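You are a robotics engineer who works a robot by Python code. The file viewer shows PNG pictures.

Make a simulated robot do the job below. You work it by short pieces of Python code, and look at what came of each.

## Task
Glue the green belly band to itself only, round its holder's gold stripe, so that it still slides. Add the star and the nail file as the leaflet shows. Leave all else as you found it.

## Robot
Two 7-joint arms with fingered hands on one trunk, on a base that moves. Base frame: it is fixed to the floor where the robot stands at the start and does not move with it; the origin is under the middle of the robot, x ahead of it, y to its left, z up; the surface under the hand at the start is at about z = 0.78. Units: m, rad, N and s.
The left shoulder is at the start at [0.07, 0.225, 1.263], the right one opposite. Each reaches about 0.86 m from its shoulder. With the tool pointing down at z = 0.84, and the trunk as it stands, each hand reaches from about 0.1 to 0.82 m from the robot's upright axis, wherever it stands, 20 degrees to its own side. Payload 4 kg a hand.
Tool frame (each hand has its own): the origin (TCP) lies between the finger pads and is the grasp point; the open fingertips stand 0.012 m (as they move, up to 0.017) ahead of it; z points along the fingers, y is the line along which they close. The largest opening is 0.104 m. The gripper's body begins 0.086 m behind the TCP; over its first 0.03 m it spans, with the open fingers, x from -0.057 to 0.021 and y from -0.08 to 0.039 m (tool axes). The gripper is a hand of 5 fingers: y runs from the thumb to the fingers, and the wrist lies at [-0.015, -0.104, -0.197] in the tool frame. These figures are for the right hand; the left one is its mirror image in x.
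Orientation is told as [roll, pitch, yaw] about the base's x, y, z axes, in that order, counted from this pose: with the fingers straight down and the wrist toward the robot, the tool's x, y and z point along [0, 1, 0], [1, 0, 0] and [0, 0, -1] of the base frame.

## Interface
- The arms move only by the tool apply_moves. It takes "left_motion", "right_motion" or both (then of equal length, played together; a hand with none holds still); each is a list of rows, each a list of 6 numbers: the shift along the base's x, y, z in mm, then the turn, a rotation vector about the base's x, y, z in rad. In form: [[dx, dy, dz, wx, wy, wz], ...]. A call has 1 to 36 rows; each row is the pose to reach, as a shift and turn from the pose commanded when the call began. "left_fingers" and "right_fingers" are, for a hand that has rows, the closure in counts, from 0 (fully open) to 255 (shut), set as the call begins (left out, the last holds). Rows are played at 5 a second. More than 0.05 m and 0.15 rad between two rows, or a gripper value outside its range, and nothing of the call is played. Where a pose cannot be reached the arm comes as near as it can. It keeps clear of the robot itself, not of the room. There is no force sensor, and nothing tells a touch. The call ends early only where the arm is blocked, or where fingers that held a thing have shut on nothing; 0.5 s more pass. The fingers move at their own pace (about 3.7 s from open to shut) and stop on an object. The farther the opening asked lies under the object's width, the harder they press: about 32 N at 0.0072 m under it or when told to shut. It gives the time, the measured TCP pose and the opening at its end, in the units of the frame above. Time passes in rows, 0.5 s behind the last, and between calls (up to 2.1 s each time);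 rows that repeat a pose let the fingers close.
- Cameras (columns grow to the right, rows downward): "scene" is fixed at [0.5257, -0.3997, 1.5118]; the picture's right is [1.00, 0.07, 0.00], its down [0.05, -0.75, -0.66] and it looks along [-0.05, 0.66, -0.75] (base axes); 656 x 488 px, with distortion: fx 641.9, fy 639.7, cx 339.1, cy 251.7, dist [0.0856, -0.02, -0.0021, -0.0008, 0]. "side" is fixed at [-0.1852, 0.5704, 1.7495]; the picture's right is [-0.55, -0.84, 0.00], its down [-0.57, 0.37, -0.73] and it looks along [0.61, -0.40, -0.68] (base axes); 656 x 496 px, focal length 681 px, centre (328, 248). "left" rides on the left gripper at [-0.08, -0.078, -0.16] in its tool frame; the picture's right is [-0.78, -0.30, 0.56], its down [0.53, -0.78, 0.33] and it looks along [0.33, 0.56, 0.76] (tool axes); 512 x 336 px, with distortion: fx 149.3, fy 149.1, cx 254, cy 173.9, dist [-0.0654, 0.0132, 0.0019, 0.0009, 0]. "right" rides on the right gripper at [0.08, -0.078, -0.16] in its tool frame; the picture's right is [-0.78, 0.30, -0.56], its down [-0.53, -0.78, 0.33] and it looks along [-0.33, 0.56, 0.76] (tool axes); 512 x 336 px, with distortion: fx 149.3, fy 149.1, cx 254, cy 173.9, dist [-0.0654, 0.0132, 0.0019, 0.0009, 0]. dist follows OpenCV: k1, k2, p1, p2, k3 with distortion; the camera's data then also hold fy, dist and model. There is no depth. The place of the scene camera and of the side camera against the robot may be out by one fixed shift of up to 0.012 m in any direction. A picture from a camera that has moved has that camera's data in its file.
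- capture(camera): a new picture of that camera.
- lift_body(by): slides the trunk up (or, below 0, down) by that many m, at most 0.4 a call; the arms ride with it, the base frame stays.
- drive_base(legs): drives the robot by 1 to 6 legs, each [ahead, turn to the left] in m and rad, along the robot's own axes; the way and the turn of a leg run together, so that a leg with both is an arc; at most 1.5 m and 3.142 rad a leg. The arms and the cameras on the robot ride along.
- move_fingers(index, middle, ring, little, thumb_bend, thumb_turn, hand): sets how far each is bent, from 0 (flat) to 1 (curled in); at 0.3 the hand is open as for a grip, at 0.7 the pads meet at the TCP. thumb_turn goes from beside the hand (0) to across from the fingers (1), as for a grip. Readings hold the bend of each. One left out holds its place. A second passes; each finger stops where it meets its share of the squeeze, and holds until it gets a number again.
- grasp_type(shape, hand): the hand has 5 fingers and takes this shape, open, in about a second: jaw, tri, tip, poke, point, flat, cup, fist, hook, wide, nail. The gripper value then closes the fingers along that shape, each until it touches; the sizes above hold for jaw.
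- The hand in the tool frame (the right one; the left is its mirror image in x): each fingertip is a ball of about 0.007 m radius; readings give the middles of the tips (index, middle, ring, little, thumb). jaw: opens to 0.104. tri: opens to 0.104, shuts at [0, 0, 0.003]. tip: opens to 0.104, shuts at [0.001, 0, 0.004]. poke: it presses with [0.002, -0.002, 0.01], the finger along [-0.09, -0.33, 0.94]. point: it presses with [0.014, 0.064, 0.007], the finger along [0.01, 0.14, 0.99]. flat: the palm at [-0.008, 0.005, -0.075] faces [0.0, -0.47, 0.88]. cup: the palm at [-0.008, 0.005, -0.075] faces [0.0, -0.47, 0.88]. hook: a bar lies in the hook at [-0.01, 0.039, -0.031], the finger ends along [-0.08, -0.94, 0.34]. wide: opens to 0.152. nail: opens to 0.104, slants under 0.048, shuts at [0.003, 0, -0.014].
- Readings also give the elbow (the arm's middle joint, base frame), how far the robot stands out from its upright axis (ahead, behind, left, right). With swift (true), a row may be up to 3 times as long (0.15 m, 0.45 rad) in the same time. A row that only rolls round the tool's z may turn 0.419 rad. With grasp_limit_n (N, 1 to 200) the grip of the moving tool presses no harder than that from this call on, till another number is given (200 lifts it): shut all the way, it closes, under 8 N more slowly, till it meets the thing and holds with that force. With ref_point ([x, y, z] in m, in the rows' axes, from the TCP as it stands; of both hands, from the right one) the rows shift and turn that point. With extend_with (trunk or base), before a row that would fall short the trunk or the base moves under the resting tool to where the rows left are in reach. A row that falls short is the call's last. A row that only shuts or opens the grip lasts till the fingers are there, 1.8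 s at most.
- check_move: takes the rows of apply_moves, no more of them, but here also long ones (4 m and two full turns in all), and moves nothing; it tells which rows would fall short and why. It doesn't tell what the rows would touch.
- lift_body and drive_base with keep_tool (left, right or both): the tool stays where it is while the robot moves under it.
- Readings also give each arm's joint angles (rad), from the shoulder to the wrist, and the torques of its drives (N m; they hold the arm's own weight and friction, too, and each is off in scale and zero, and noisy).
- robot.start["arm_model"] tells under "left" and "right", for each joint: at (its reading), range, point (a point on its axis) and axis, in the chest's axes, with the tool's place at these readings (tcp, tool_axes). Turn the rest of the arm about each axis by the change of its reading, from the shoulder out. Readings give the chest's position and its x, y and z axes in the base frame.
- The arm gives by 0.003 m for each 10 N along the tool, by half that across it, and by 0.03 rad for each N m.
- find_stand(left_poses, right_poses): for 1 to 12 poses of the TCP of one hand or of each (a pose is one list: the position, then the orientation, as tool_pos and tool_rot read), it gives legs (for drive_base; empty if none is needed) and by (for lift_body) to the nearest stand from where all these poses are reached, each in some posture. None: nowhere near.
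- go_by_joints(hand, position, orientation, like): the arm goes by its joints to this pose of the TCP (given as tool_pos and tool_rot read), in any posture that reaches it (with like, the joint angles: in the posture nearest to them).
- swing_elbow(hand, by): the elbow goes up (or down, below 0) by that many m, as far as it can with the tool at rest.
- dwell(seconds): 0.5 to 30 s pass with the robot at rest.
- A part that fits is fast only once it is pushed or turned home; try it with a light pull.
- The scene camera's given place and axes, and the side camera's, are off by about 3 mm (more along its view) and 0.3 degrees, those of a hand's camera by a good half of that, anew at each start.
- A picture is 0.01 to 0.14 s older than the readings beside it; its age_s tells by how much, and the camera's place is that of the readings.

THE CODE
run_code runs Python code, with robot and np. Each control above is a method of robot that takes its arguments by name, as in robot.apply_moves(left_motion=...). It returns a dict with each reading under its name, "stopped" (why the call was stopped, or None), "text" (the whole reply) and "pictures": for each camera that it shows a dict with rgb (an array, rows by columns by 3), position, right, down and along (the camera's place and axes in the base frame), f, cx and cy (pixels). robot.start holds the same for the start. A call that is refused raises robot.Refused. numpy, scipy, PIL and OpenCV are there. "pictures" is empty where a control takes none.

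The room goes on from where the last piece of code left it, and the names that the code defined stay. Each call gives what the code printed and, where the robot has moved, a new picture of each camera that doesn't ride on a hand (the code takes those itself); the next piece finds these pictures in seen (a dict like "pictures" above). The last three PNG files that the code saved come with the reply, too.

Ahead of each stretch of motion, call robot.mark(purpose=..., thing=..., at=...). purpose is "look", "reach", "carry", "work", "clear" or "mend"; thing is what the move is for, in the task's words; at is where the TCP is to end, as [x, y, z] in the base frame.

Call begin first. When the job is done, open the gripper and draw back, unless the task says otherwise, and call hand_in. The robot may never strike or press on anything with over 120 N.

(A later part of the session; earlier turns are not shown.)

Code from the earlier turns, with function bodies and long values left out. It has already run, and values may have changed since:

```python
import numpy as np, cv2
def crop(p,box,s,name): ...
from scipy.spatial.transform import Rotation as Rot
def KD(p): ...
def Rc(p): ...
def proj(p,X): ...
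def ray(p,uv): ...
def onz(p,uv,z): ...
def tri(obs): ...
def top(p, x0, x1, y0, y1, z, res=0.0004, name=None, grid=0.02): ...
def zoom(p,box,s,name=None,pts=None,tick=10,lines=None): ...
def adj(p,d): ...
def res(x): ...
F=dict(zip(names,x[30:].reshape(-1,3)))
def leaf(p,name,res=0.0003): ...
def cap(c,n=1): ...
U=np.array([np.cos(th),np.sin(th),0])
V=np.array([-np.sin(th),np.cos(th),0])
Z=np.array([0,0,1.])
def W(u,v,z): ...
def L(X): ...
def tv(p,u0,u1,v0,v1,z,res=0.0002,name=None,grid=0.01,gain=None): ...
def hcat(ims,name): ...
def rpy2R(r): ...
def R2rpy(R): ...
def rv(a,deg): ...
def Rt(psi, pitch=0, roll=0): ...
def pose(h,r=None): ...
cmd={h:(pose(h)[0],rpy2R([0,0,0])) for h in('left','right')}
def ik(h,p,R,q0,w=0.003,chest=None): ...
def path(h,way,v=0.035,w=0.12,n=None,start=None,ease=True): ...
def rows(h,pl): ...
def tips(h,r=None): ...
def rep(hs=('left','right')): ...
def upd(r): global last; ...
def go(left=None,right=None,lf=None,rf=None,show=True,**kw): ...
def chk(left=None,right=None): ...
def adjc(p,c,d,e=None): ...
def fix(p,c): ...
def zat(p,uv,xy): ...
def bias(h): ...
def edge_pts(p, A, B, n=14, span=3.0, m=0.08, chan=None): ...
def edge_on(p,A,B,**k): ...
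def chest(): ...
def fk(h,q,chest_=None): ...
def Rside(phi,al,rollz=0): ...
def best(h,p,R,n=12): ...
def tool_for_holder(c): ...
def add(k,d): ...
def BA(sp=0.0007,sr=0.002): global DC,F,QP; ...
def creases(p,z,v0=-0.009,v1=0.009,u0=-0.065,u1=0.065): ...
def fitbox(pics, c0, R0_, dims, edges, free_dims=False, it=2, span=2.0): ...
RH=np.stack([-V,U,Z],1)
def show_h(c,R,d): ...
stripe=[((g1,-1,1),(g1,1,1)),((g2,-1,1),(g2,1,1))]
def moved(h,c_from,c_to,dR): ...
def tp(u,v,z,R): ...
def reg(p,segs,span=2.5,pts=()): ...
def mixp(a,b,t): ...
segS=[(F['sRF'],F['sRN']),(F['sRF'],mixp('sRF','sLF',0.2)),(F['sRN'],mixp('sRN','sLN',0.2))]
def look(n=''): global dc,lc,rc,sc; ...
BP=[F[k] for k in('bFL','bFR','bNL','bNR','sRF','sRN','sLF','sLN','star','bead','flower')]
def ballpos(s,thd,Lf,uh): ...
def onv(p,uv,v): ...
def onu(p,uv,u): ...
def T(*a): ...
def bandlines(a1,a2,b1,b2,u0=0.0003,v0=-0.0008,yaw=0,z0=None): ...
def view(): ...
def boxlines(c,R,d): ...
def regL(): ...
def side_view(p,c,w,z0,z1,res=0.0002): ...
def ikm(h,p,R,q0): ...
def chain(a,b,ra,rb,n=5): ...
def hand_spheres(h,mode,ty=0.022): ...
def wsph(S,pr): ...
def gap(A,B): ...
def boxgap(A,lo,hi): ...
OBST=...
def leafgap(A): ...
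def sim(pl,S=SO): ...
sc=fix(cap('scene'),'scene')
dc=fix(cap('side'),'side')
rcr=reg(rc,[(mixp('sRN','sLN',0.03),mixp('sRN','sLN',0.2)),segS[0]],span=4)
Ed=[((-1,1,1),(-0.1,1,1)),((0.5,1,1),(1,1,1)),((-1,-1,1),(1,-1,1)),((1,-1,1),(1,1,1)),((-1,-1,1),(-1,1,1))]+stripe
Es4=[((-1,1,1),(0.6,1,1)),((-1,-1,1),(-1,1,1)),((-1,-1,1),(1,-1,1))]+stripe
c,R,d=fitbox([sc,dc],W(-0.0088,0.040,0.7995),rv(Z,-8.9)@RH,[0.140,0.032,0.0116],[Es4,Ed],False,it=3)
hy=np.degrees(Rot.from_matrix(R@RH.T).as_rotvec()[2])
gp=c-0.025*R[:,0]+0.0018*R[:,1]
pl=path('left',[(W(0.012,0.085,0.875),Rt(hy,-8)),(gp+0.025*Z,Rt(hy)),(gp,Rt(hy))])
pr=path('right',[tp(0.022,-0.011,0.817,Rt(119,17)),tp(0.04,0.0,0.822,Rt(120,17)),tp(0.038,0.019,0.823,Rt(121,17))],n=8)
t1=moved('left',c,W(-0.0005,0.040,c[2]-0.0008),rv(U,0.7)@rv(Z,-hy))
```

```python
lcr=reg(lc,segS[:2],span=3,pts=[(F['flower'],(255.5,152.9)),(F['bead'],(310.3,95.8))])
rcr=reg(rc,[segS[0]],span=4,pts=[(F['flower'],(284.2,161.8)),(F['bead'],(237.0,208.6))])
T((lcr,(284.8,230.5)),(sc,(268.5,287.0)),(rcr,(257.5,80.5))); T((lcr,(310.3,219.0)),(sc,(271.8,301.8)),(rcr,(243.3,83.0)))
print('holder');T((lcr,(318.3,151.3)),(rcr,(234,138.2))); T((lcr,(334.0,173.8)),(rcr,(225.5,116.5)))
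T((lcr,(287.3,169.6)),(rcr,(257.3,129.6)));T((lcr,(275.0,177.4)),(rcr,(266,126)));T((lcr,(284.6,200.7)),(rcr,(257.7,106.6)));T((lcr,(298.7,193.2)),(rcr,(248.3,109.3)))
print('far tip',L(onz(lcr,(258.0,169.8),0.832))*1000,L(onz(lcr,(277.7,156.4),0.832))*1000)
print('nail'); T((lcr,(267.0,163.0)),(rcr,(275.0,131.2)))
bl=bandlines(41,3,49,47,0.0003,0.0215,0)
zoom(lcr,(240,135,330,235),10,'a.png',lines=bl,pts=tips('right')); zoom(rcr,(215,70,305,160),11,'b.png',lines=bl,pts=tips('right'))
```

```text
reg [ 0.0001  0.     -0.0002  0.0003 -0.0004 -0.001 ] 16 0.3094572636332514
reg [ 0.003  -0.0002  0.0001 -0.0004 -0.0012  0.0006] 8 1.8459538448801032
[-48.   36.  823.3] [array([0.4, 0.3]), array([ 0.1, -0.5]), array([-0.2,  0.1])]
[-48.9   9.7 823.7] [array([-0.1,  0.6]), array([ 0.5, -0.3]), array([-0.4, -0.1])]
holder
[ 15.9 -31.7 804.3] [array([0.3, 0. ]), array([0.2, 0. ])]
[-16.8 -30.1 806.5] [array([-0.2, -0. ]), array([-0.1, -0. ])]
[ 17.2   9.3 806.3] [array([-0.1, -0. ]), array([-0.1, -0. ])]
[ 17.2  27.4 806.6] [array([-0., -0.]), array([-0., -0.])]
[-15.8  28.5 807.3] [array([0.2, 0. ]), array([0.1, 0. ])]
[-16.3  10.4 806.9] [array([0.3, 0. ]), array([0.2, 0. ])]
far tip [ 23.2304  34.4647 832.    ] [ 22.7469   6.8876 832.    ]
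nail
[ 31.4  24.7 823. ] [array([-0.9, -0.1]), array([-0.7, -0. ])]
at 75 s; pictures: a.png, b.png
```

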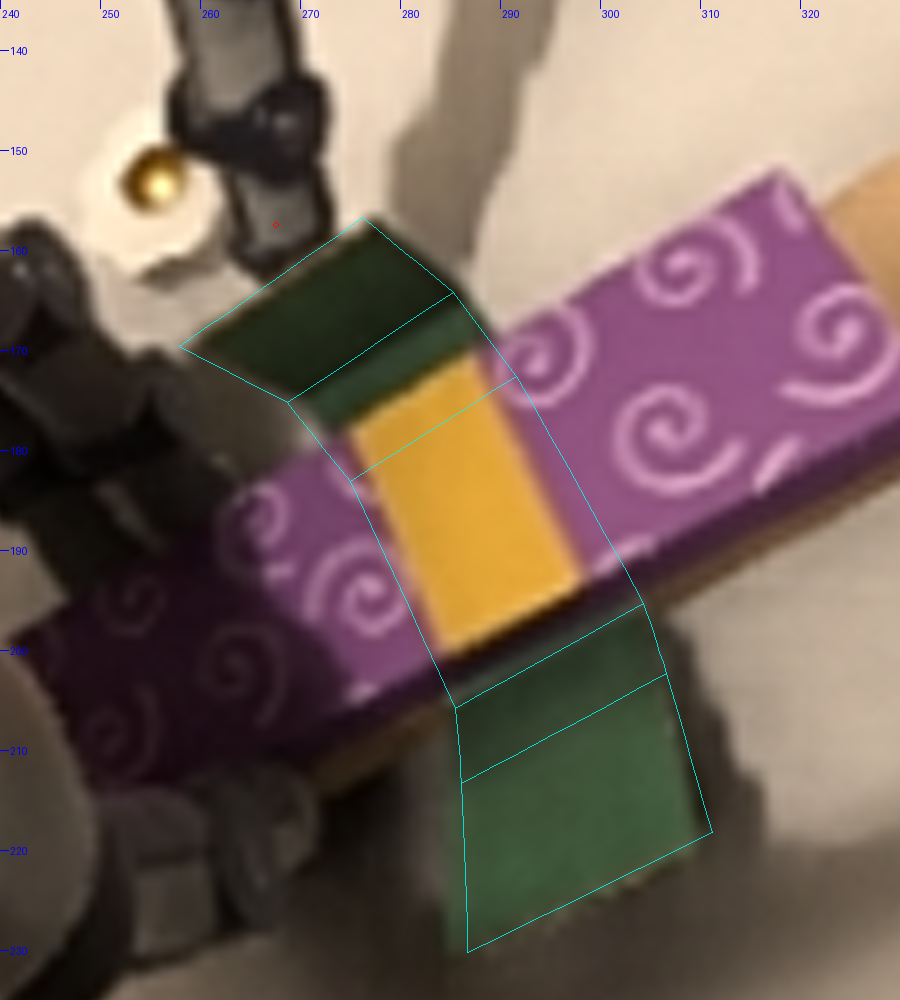

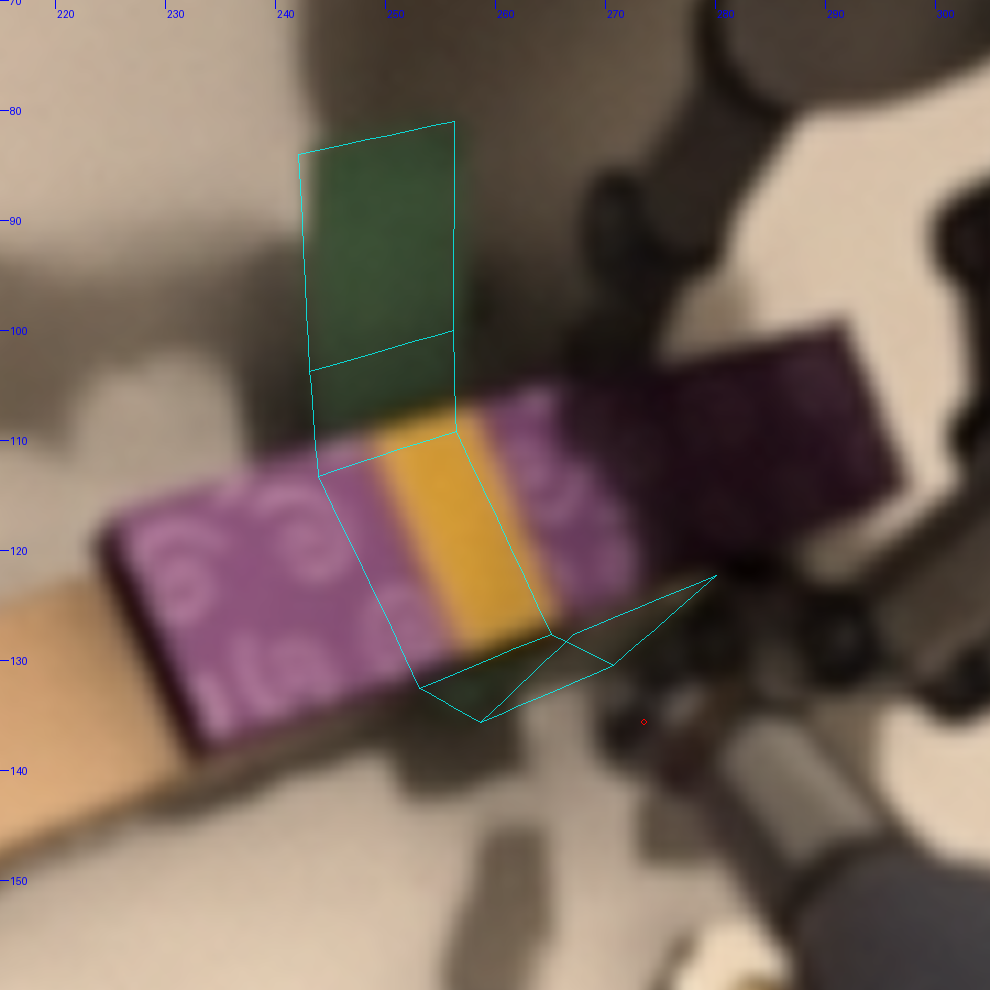

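```python
p0,R_=cmd['left']
pl=[(p0+0.0014*V,R_),(p0+0.0028*V,R_),(p0+0.0028*V-0.0015*Z,R_),(p0+0.0028*V-0.003*Z,rv(U,0.5)@R_),(p0+0.0028*V-0.0042*Z,rv(U,1)@R_)]
tipR=np.array([0.0117,0.0963,-0.0253])
pr=[cmd['right']]*3+[tp(0.036,0.0195,0.8235,Rt(121,17)),tp(0.033,0.020,0.8235,Rt(121,16.5)),tp(0.030,0.0205,0.8235,Rt(121,16))]
for t,r_ in((90,0.0155),(102,0.015),(115,0.0143),(128,0.0133)):
    a=np.radians(t); f=(t-90)/90; pr.append(tp(0.0184+r_*np.cos(a)+0.0075*np.sin(a),0.0205,0.808+r_*np.sin(a)-0.0075*np.cos(a),Rt(121,15-7*f)))
robot.mark(purpose='work',thing='belly band',at=list(map(float,tp(0.01,0.0205,0.813,Rt(121,8))[0])))
go(left=pl,right=pr); view()
```

```text
t 77.5 stopped None chest [-0.001, -0.0012, 1.2619]
left uvz [  2.7  65.9 804.5] err mm [ 1.4 -1.8  4.6] rot err [-0.002 -0.002 -0.004] w 0.0269 tri [0.61, 0.61, 1.0, 1.0, 0.59, 1.0]
  q [0.318, 0.166, -0.942, 1.737, -0.18, -1.424, 0.948] tau [6.9, -1.55, 1.34, 3.84, -0.2, -0.04, -0.12] elbow [0.0767, 0.3127, 0.9555]
  tips [[-0.0092, 0.0183, 0.0044], [0.0089, 0.0201, 0.0036], [0.0257, -0.0033, -0.0661], [0.0369, -0.0065, -0.0706], [-0.0009, -0.0231, 0.0026]]
right uvz [ 75.1 -58.6 818.1] err mm [-2.3  0.1 -0.3] rot err [ 0.004 -0.001 -0.002] w 0.0509 fingers [0.0, 1.0, 1.0, 1.0, 0.99, 0.87]
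  q [0.915, 0.396, -1.114, 1.126, 1.403, -1.424, -1.538] tau [13.19, 0.37, 6.61, 2.67, 0.64, -0.14, -0.08] elbow [0.4206, -0.1972, 1.0772]
  tips [[0.0117, 0.0963, -0.0253], [-0.0099, -0.0067, -0.0579], [-0.025, -0.0098, -0.0628], [-0.0367, -0.0093, -0.0674], [0.0182, 0.0304, -0.0256]]
[ 13.9551  20.7268 822.9224]
at 77 s; pictures: scene, side, a.png, b.png, c.png
```

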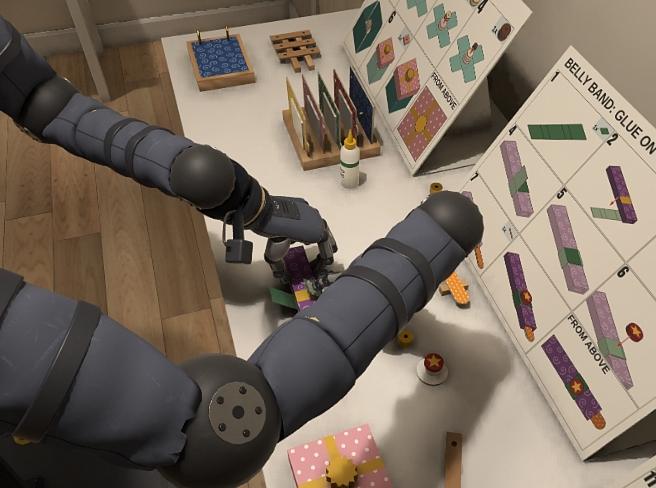

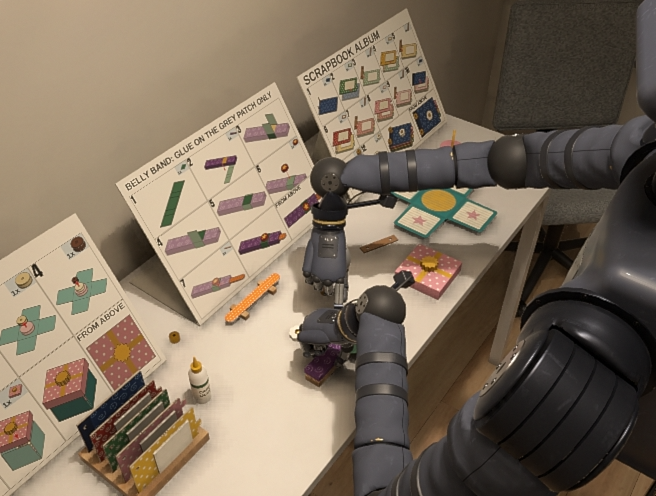

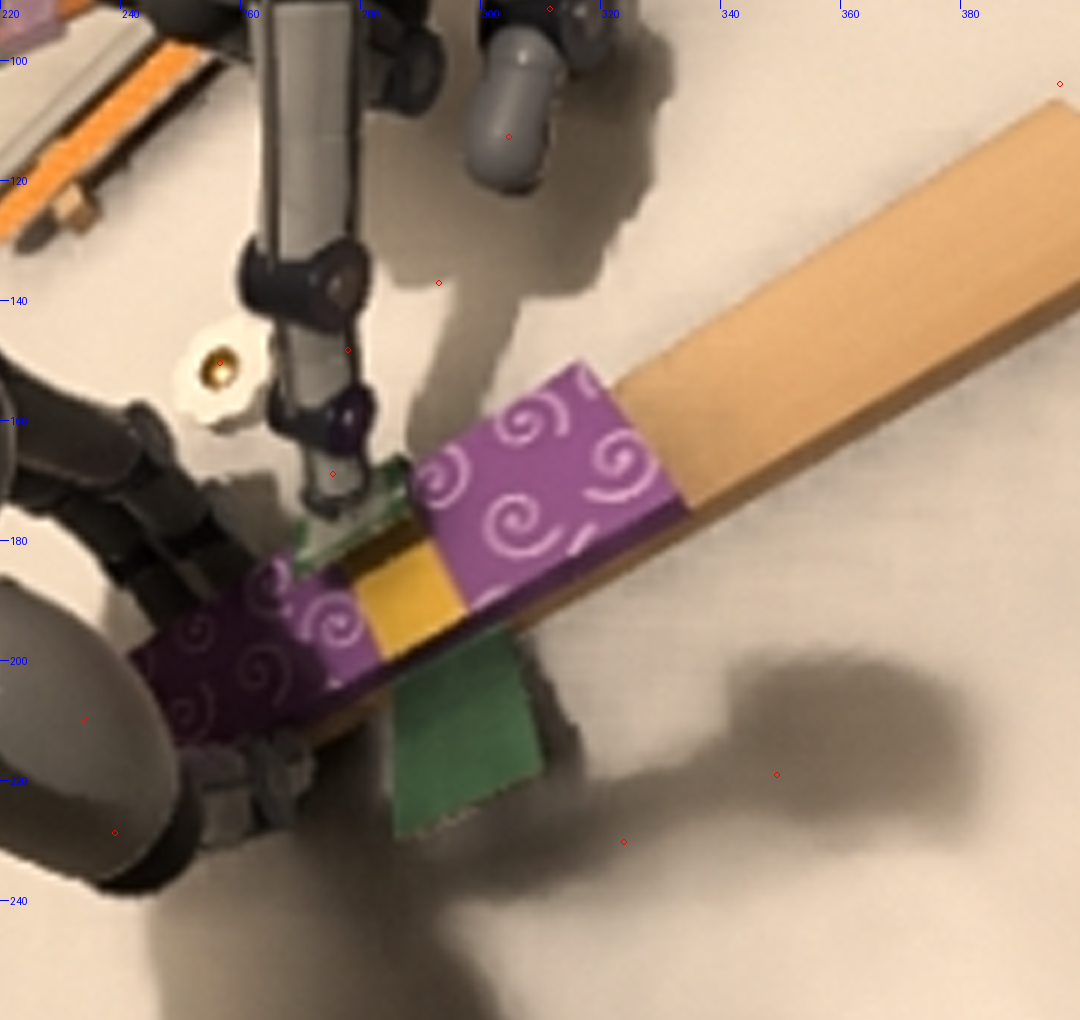

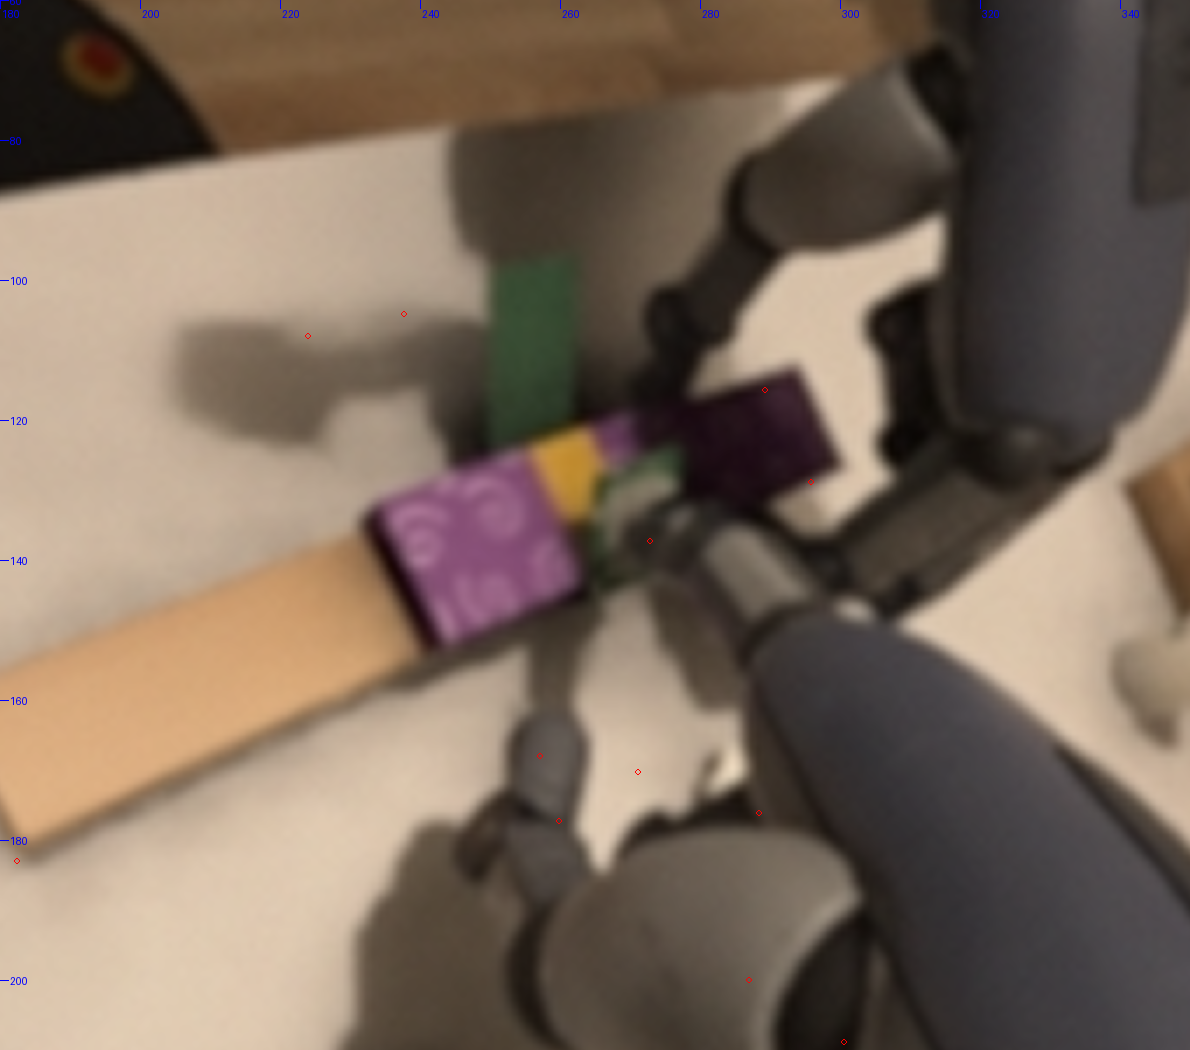

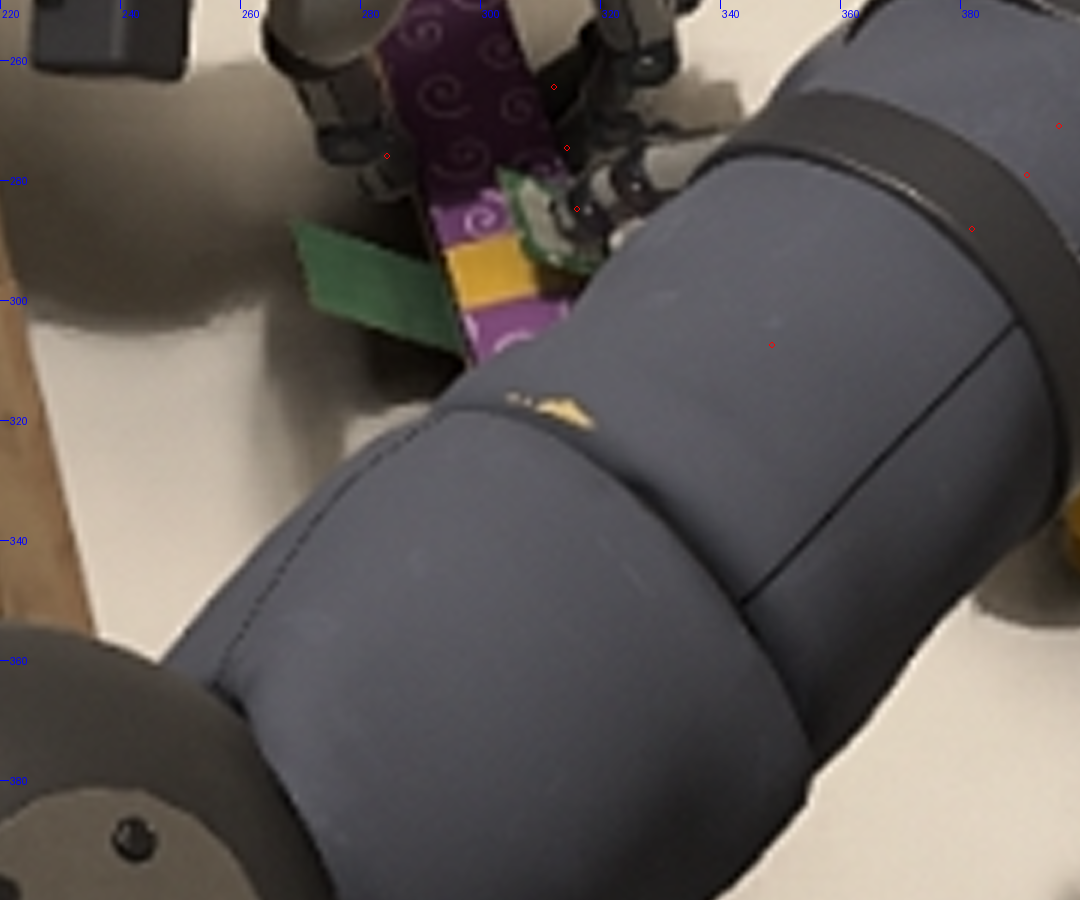

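```python
pr=[]
for t,r_,v_ in((141,0.012,0.0202),(154,0.0106,0.020),(167,0.0092,0.0197),(180,0.0078,0.0195)):
    a=np.radians(t); f=(t-90)/90; pr.append(tp(0.0188+r_*np.cos(a)+0.0073*np.sin(a),v_,0.8075+r_*np.sin(a)-0.0073*np.cos(a),Rt(121,15-7*f)))
hd=rv(Z,121)@U; p0,R_=pr[-1]
pr+=[(p0-k*0.002*hd-k*0.0021*Z,R_) for k in(1,2)]
go(right=pr); view()
zoom(lc,(250,145,330,235),12,'a.png',pts=tips('right'))
zoom(sc,(265,255,345,325),13,'b.png',pts=tips('right'))
```

```text
t 79.2 stopped None chest [-0.0001, -0.0012, 1.262]
right uvz [ 71.3 -62.7 799.1] err mm [-2.8 -0.   0.2] rot err [ 0.008  0.007 -0.004] w 0.0524 fingers [0.0, 1.0, 1.0, 1.0, 0.99, 0.87]
  q [0.883, 0.386, -1.082, 1.04, 1.459, -1.414, -1.639] tau [11.26, 1.13, 4.9, 2.06, 0.04, -0.04, -0.19] elbow [0.4186, -0.1952, 1.072]
  tips [[0.0108, 0.0979, -0.026], [-0.0099, -0.0067, -0.0579], [-0.025, -0.0098, -0.0628], [-0.0367, -0.0093, -0.0674], [0.0182, 0.0304, -0.0256]]
[ 10.6034  18.0789 812.2684]
at 79 s; pictures: scene, side, c.png, a.png, b.png
```

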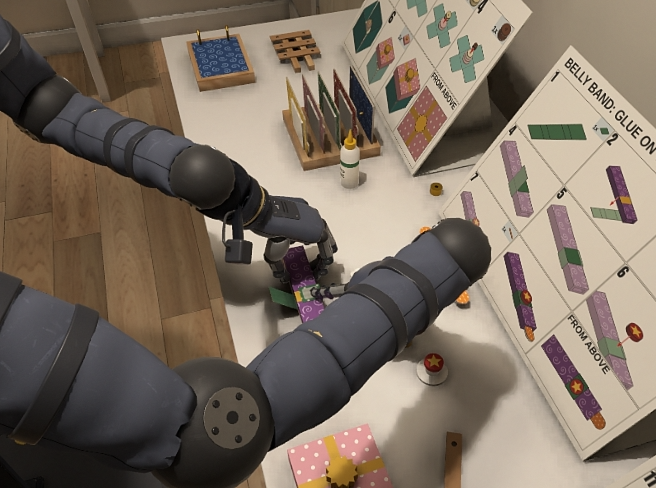

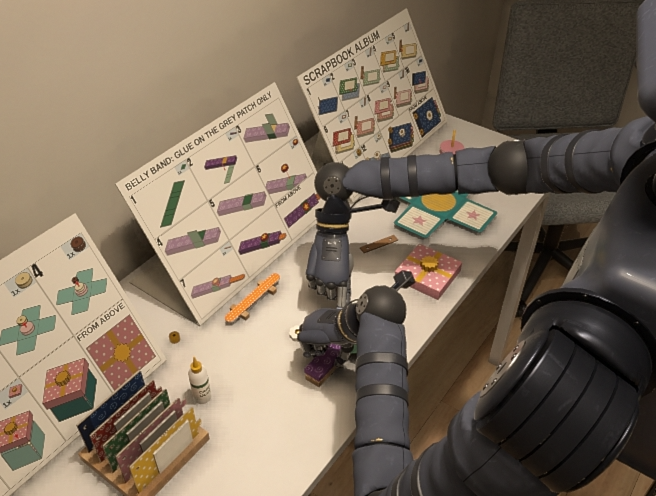

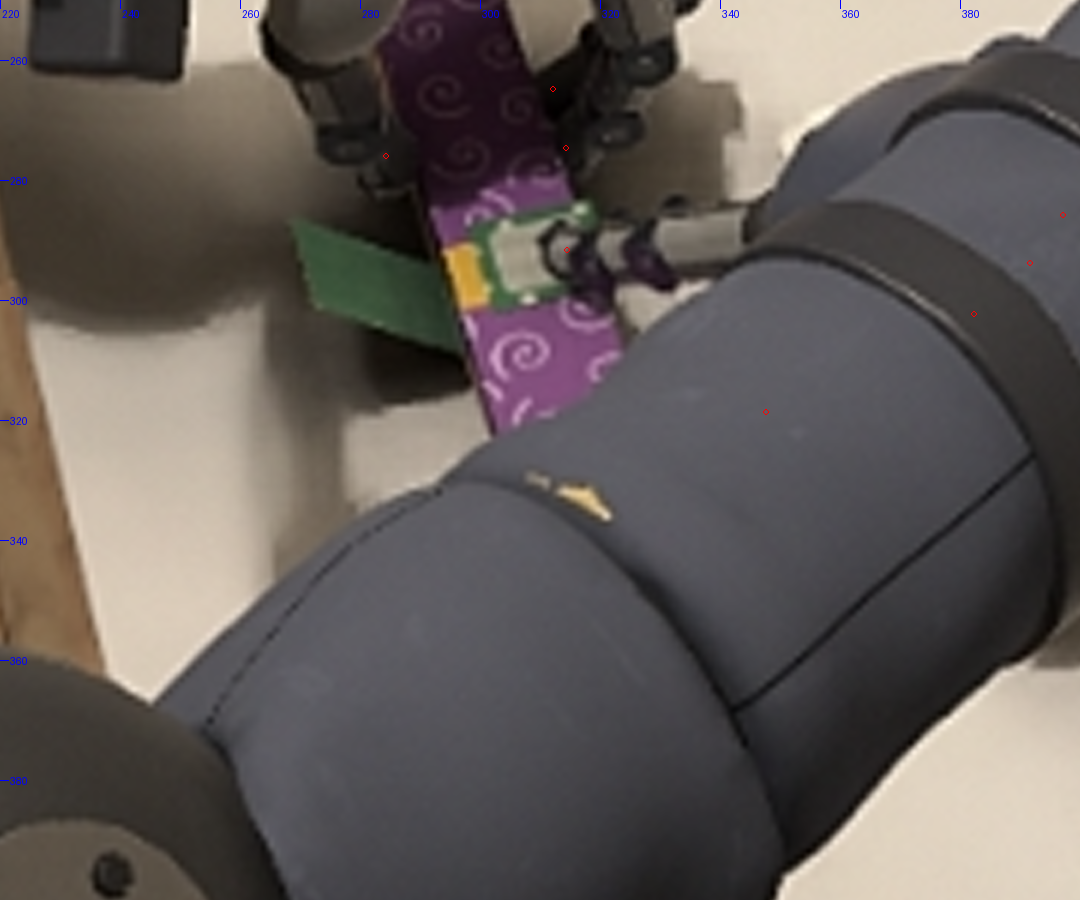

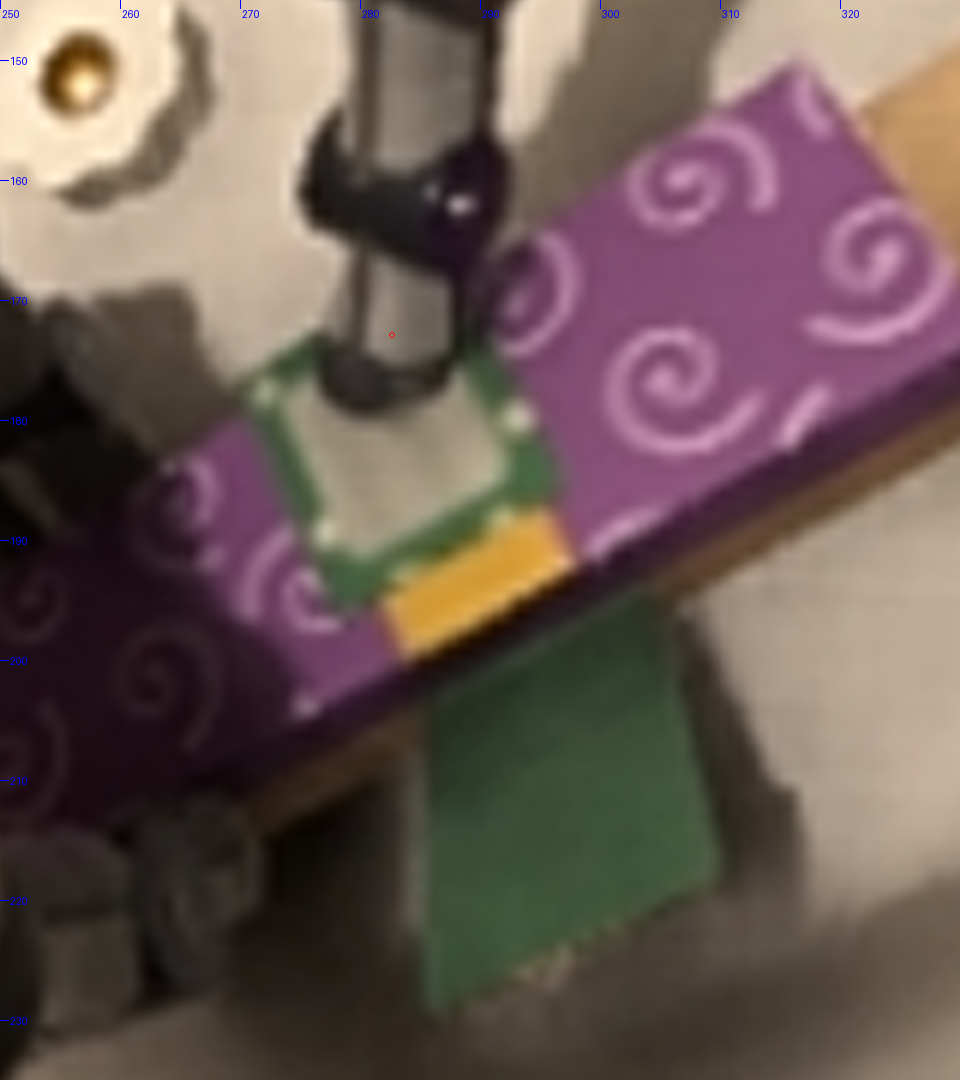

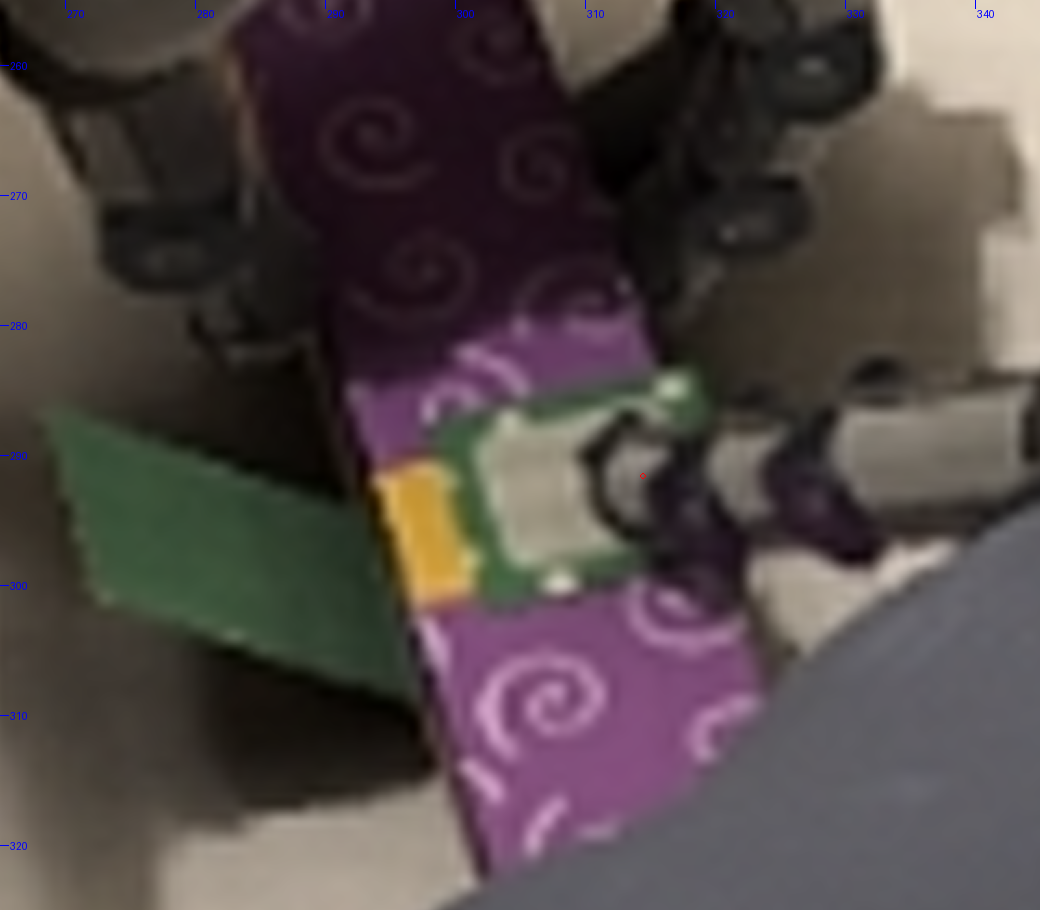

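```python
robot.mark(purpose='clear',thing='holder',at=list(map(float,cmd['left'][0]+0.035*Z)))
p0,R_=cmd['left']
pl=[(p0+0.003*Z,R_)]+[(p0+0.004*Z,R_)]*2; pl+=path('left',[(p0+0.022*Z+0.001*V,R_),(p0+0.04*Z+0.008*V,R_)],n=6,start=pl[-1])
go(left=pl,lf=135); rep(('right',)); look()
lcr=reg(lc,segS[:2],span=3)
hcat([tv(lcr,-0.03,0.04,-0.01,0.055,0.807,0.0001,grid=0.005),tv(sc,-0.03,0.04,-0.01,0.055,0.807,0.0001,grid=0.005)],'a.png'); print(L(tips('right')[0])*1000)
```

```text
t 81.5 stopped None chest [0.0003, -0.0001, 1.2624]
left uvz [  0.6  76.1 841.8] err mm [-0.7  0.4  1.9] rot err [-0.004  0.004 -0.003] w 0.0486 tri [0.52, 0.52, 0.95, 0.96, 0.52, 1.0]
  q [0.337, 0.176, -0.909, 1.845, -0.145, -1.534, 0.899] tau [9.42, -2.89, 2.03, 5.37, -0.6, 0.48, -0.06] elbow [0.0791, 0.3174, 0.9561]
  tips [[-0.009, 0.0313, 0.004], [0.0084, 0.0315, 0.0043], [0.0248, -0.0071, -0.0557], [0.0364, -0.0079, -0.0603], [-0.0005, -0.0329, 0.0032]]
t 81.5 stopped None chest [0.0003, -0.0001, 1.2624]
right uvz [ 72.2 -61.7 796.6] err mm [-1.8  1.  -2.3] rot err [0.002 0.002 0.006] w 0.0565 fingers [0.0, 1.0, 1.0, 1.0, 0.99, 0.87]
  q [0.883, 0.382, -1.087, 1.035, 1.454, -1.415, -1.646] tau [12.59, 1.27, 5.78, 2.88, 0.51, -0.04, 0.04] elbow [0.4173, -0.1946, 1.0741]
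  tips [[0.0126, 0.102, -0.0318], [-0.0099, -0.0067, -0.0579], [-0.025, -0.0098, -0.0628], [-0.0367, -0.0093, -0.0674], [0.0182, 0.0304, -0.0256]]
reg [ 0.0009 -0.0003  0.0006 -0.0004 -0.0011 -0.0001] 16 0.4240916717002017
[  6.6598  21.8314 814.1717]
at 82 s; pictures: scene, side, a.png
```

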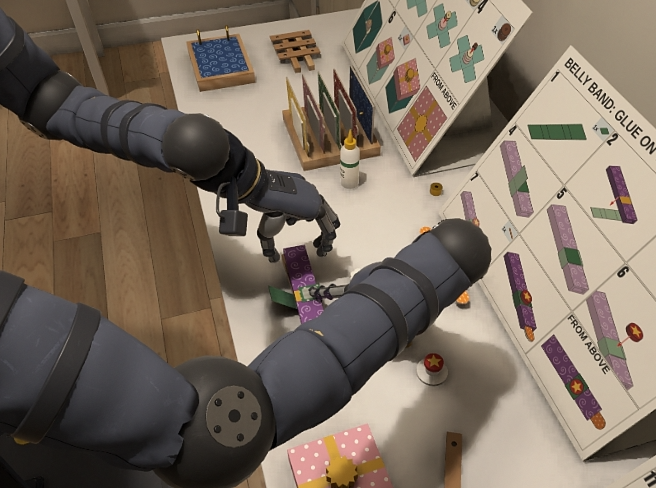

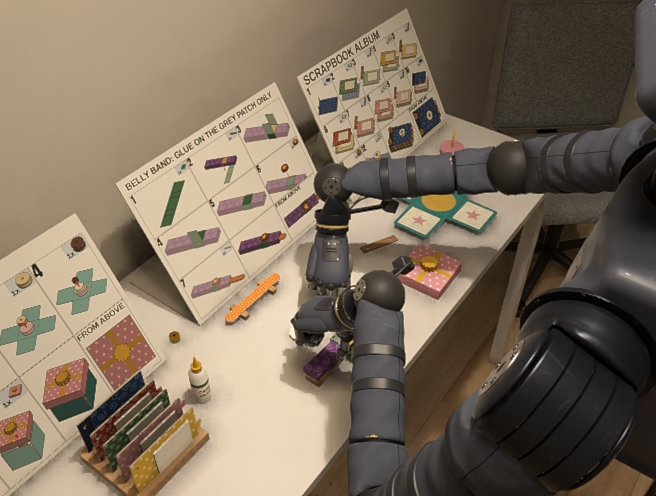

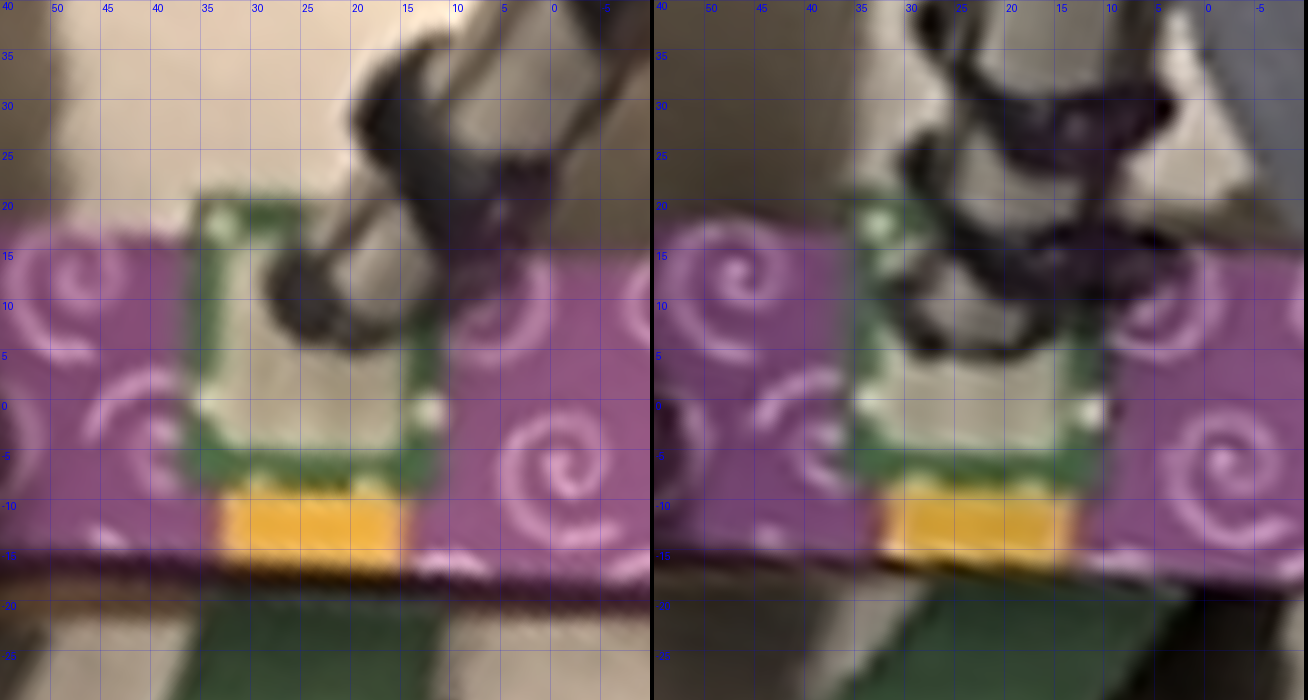

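```python
import inspect
print(OBST)
rep(['left','right'])
view()
```

```text
{'table': ([-0.112, -1, 0.7], [0.5, 0.8, 0.7808]), 'rack': ([0.068, 0.297, 0.7], [0.22, 0.445, 0.8]), 'cards': ([0.078, 0.297, 0.7], [0.21, 0.44, 0.875]), 'holder': ([-0.015, -0.115, 0.7], [0.02, 0.115, 0.806]), 'flap': ([-0.046, -0.009, 0.8], [-0.03, 0.017, 0.824]), 'bottle': ([0.119, 0.234, 0.7], [0.145, 0.26, 0.89])}
t 81.5 stopped None chest [0.0003, -0.0001, 1.2624]
left uvz [  0.6  76.1 841.8] err mm [-0.7  0.4  1.9] rot err [-0.004  0.004 -0.003] w 0.0486 tri [0.52, 0.52, 0.95, 0.96, 0.52, 1.0]
  q [0.337, 0.176, -0.909, 1.845, -0.145, -1.534, 0.899] tau [9.42, -2.89, 2.03, 5.37, -0.6, 0.48, -0.06] elbow [0.0791, 0.3174, 0.9561]
  tips [[-0.009, 0.0313, 0.004], [0.0084, 0.0315, 0.0043], [0.0248, -0.0071, -0.0557], [0.0364, -0.0079, -0.0603], [-0.0005, -0.0329, 0.0032]]
right uvz [ 72.2 -61.7 796.6] err mm [-1.8  1.  -2.3] rot err [0.002 0.002 0.006] w 0.0565 fingers [0.0, 1.0, 1.0, 1.0, 0.99, 0.87]
  q [0.883, 0.382, -1.087, 1.035, 1.454, -1.415, -1.646] tau [12.59, 1.27, 5.78, 2.88, 0.51, -0.04, 0.04] elbow [0.4173, -0.1946, 1.0741]
  tips [[0.0126, 0.102, -0.0318], [-0.0099, -0.0067, -0.0579], [-0.025, -0.0098, -0.0628], [-0.0367, -0.0093, -0.0674], [0.0182, 0.0304, -0.0256]]
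[  6.6598  21.8314 814.1717]
at 82 s; pictures: a.png, b.png, c.png
```

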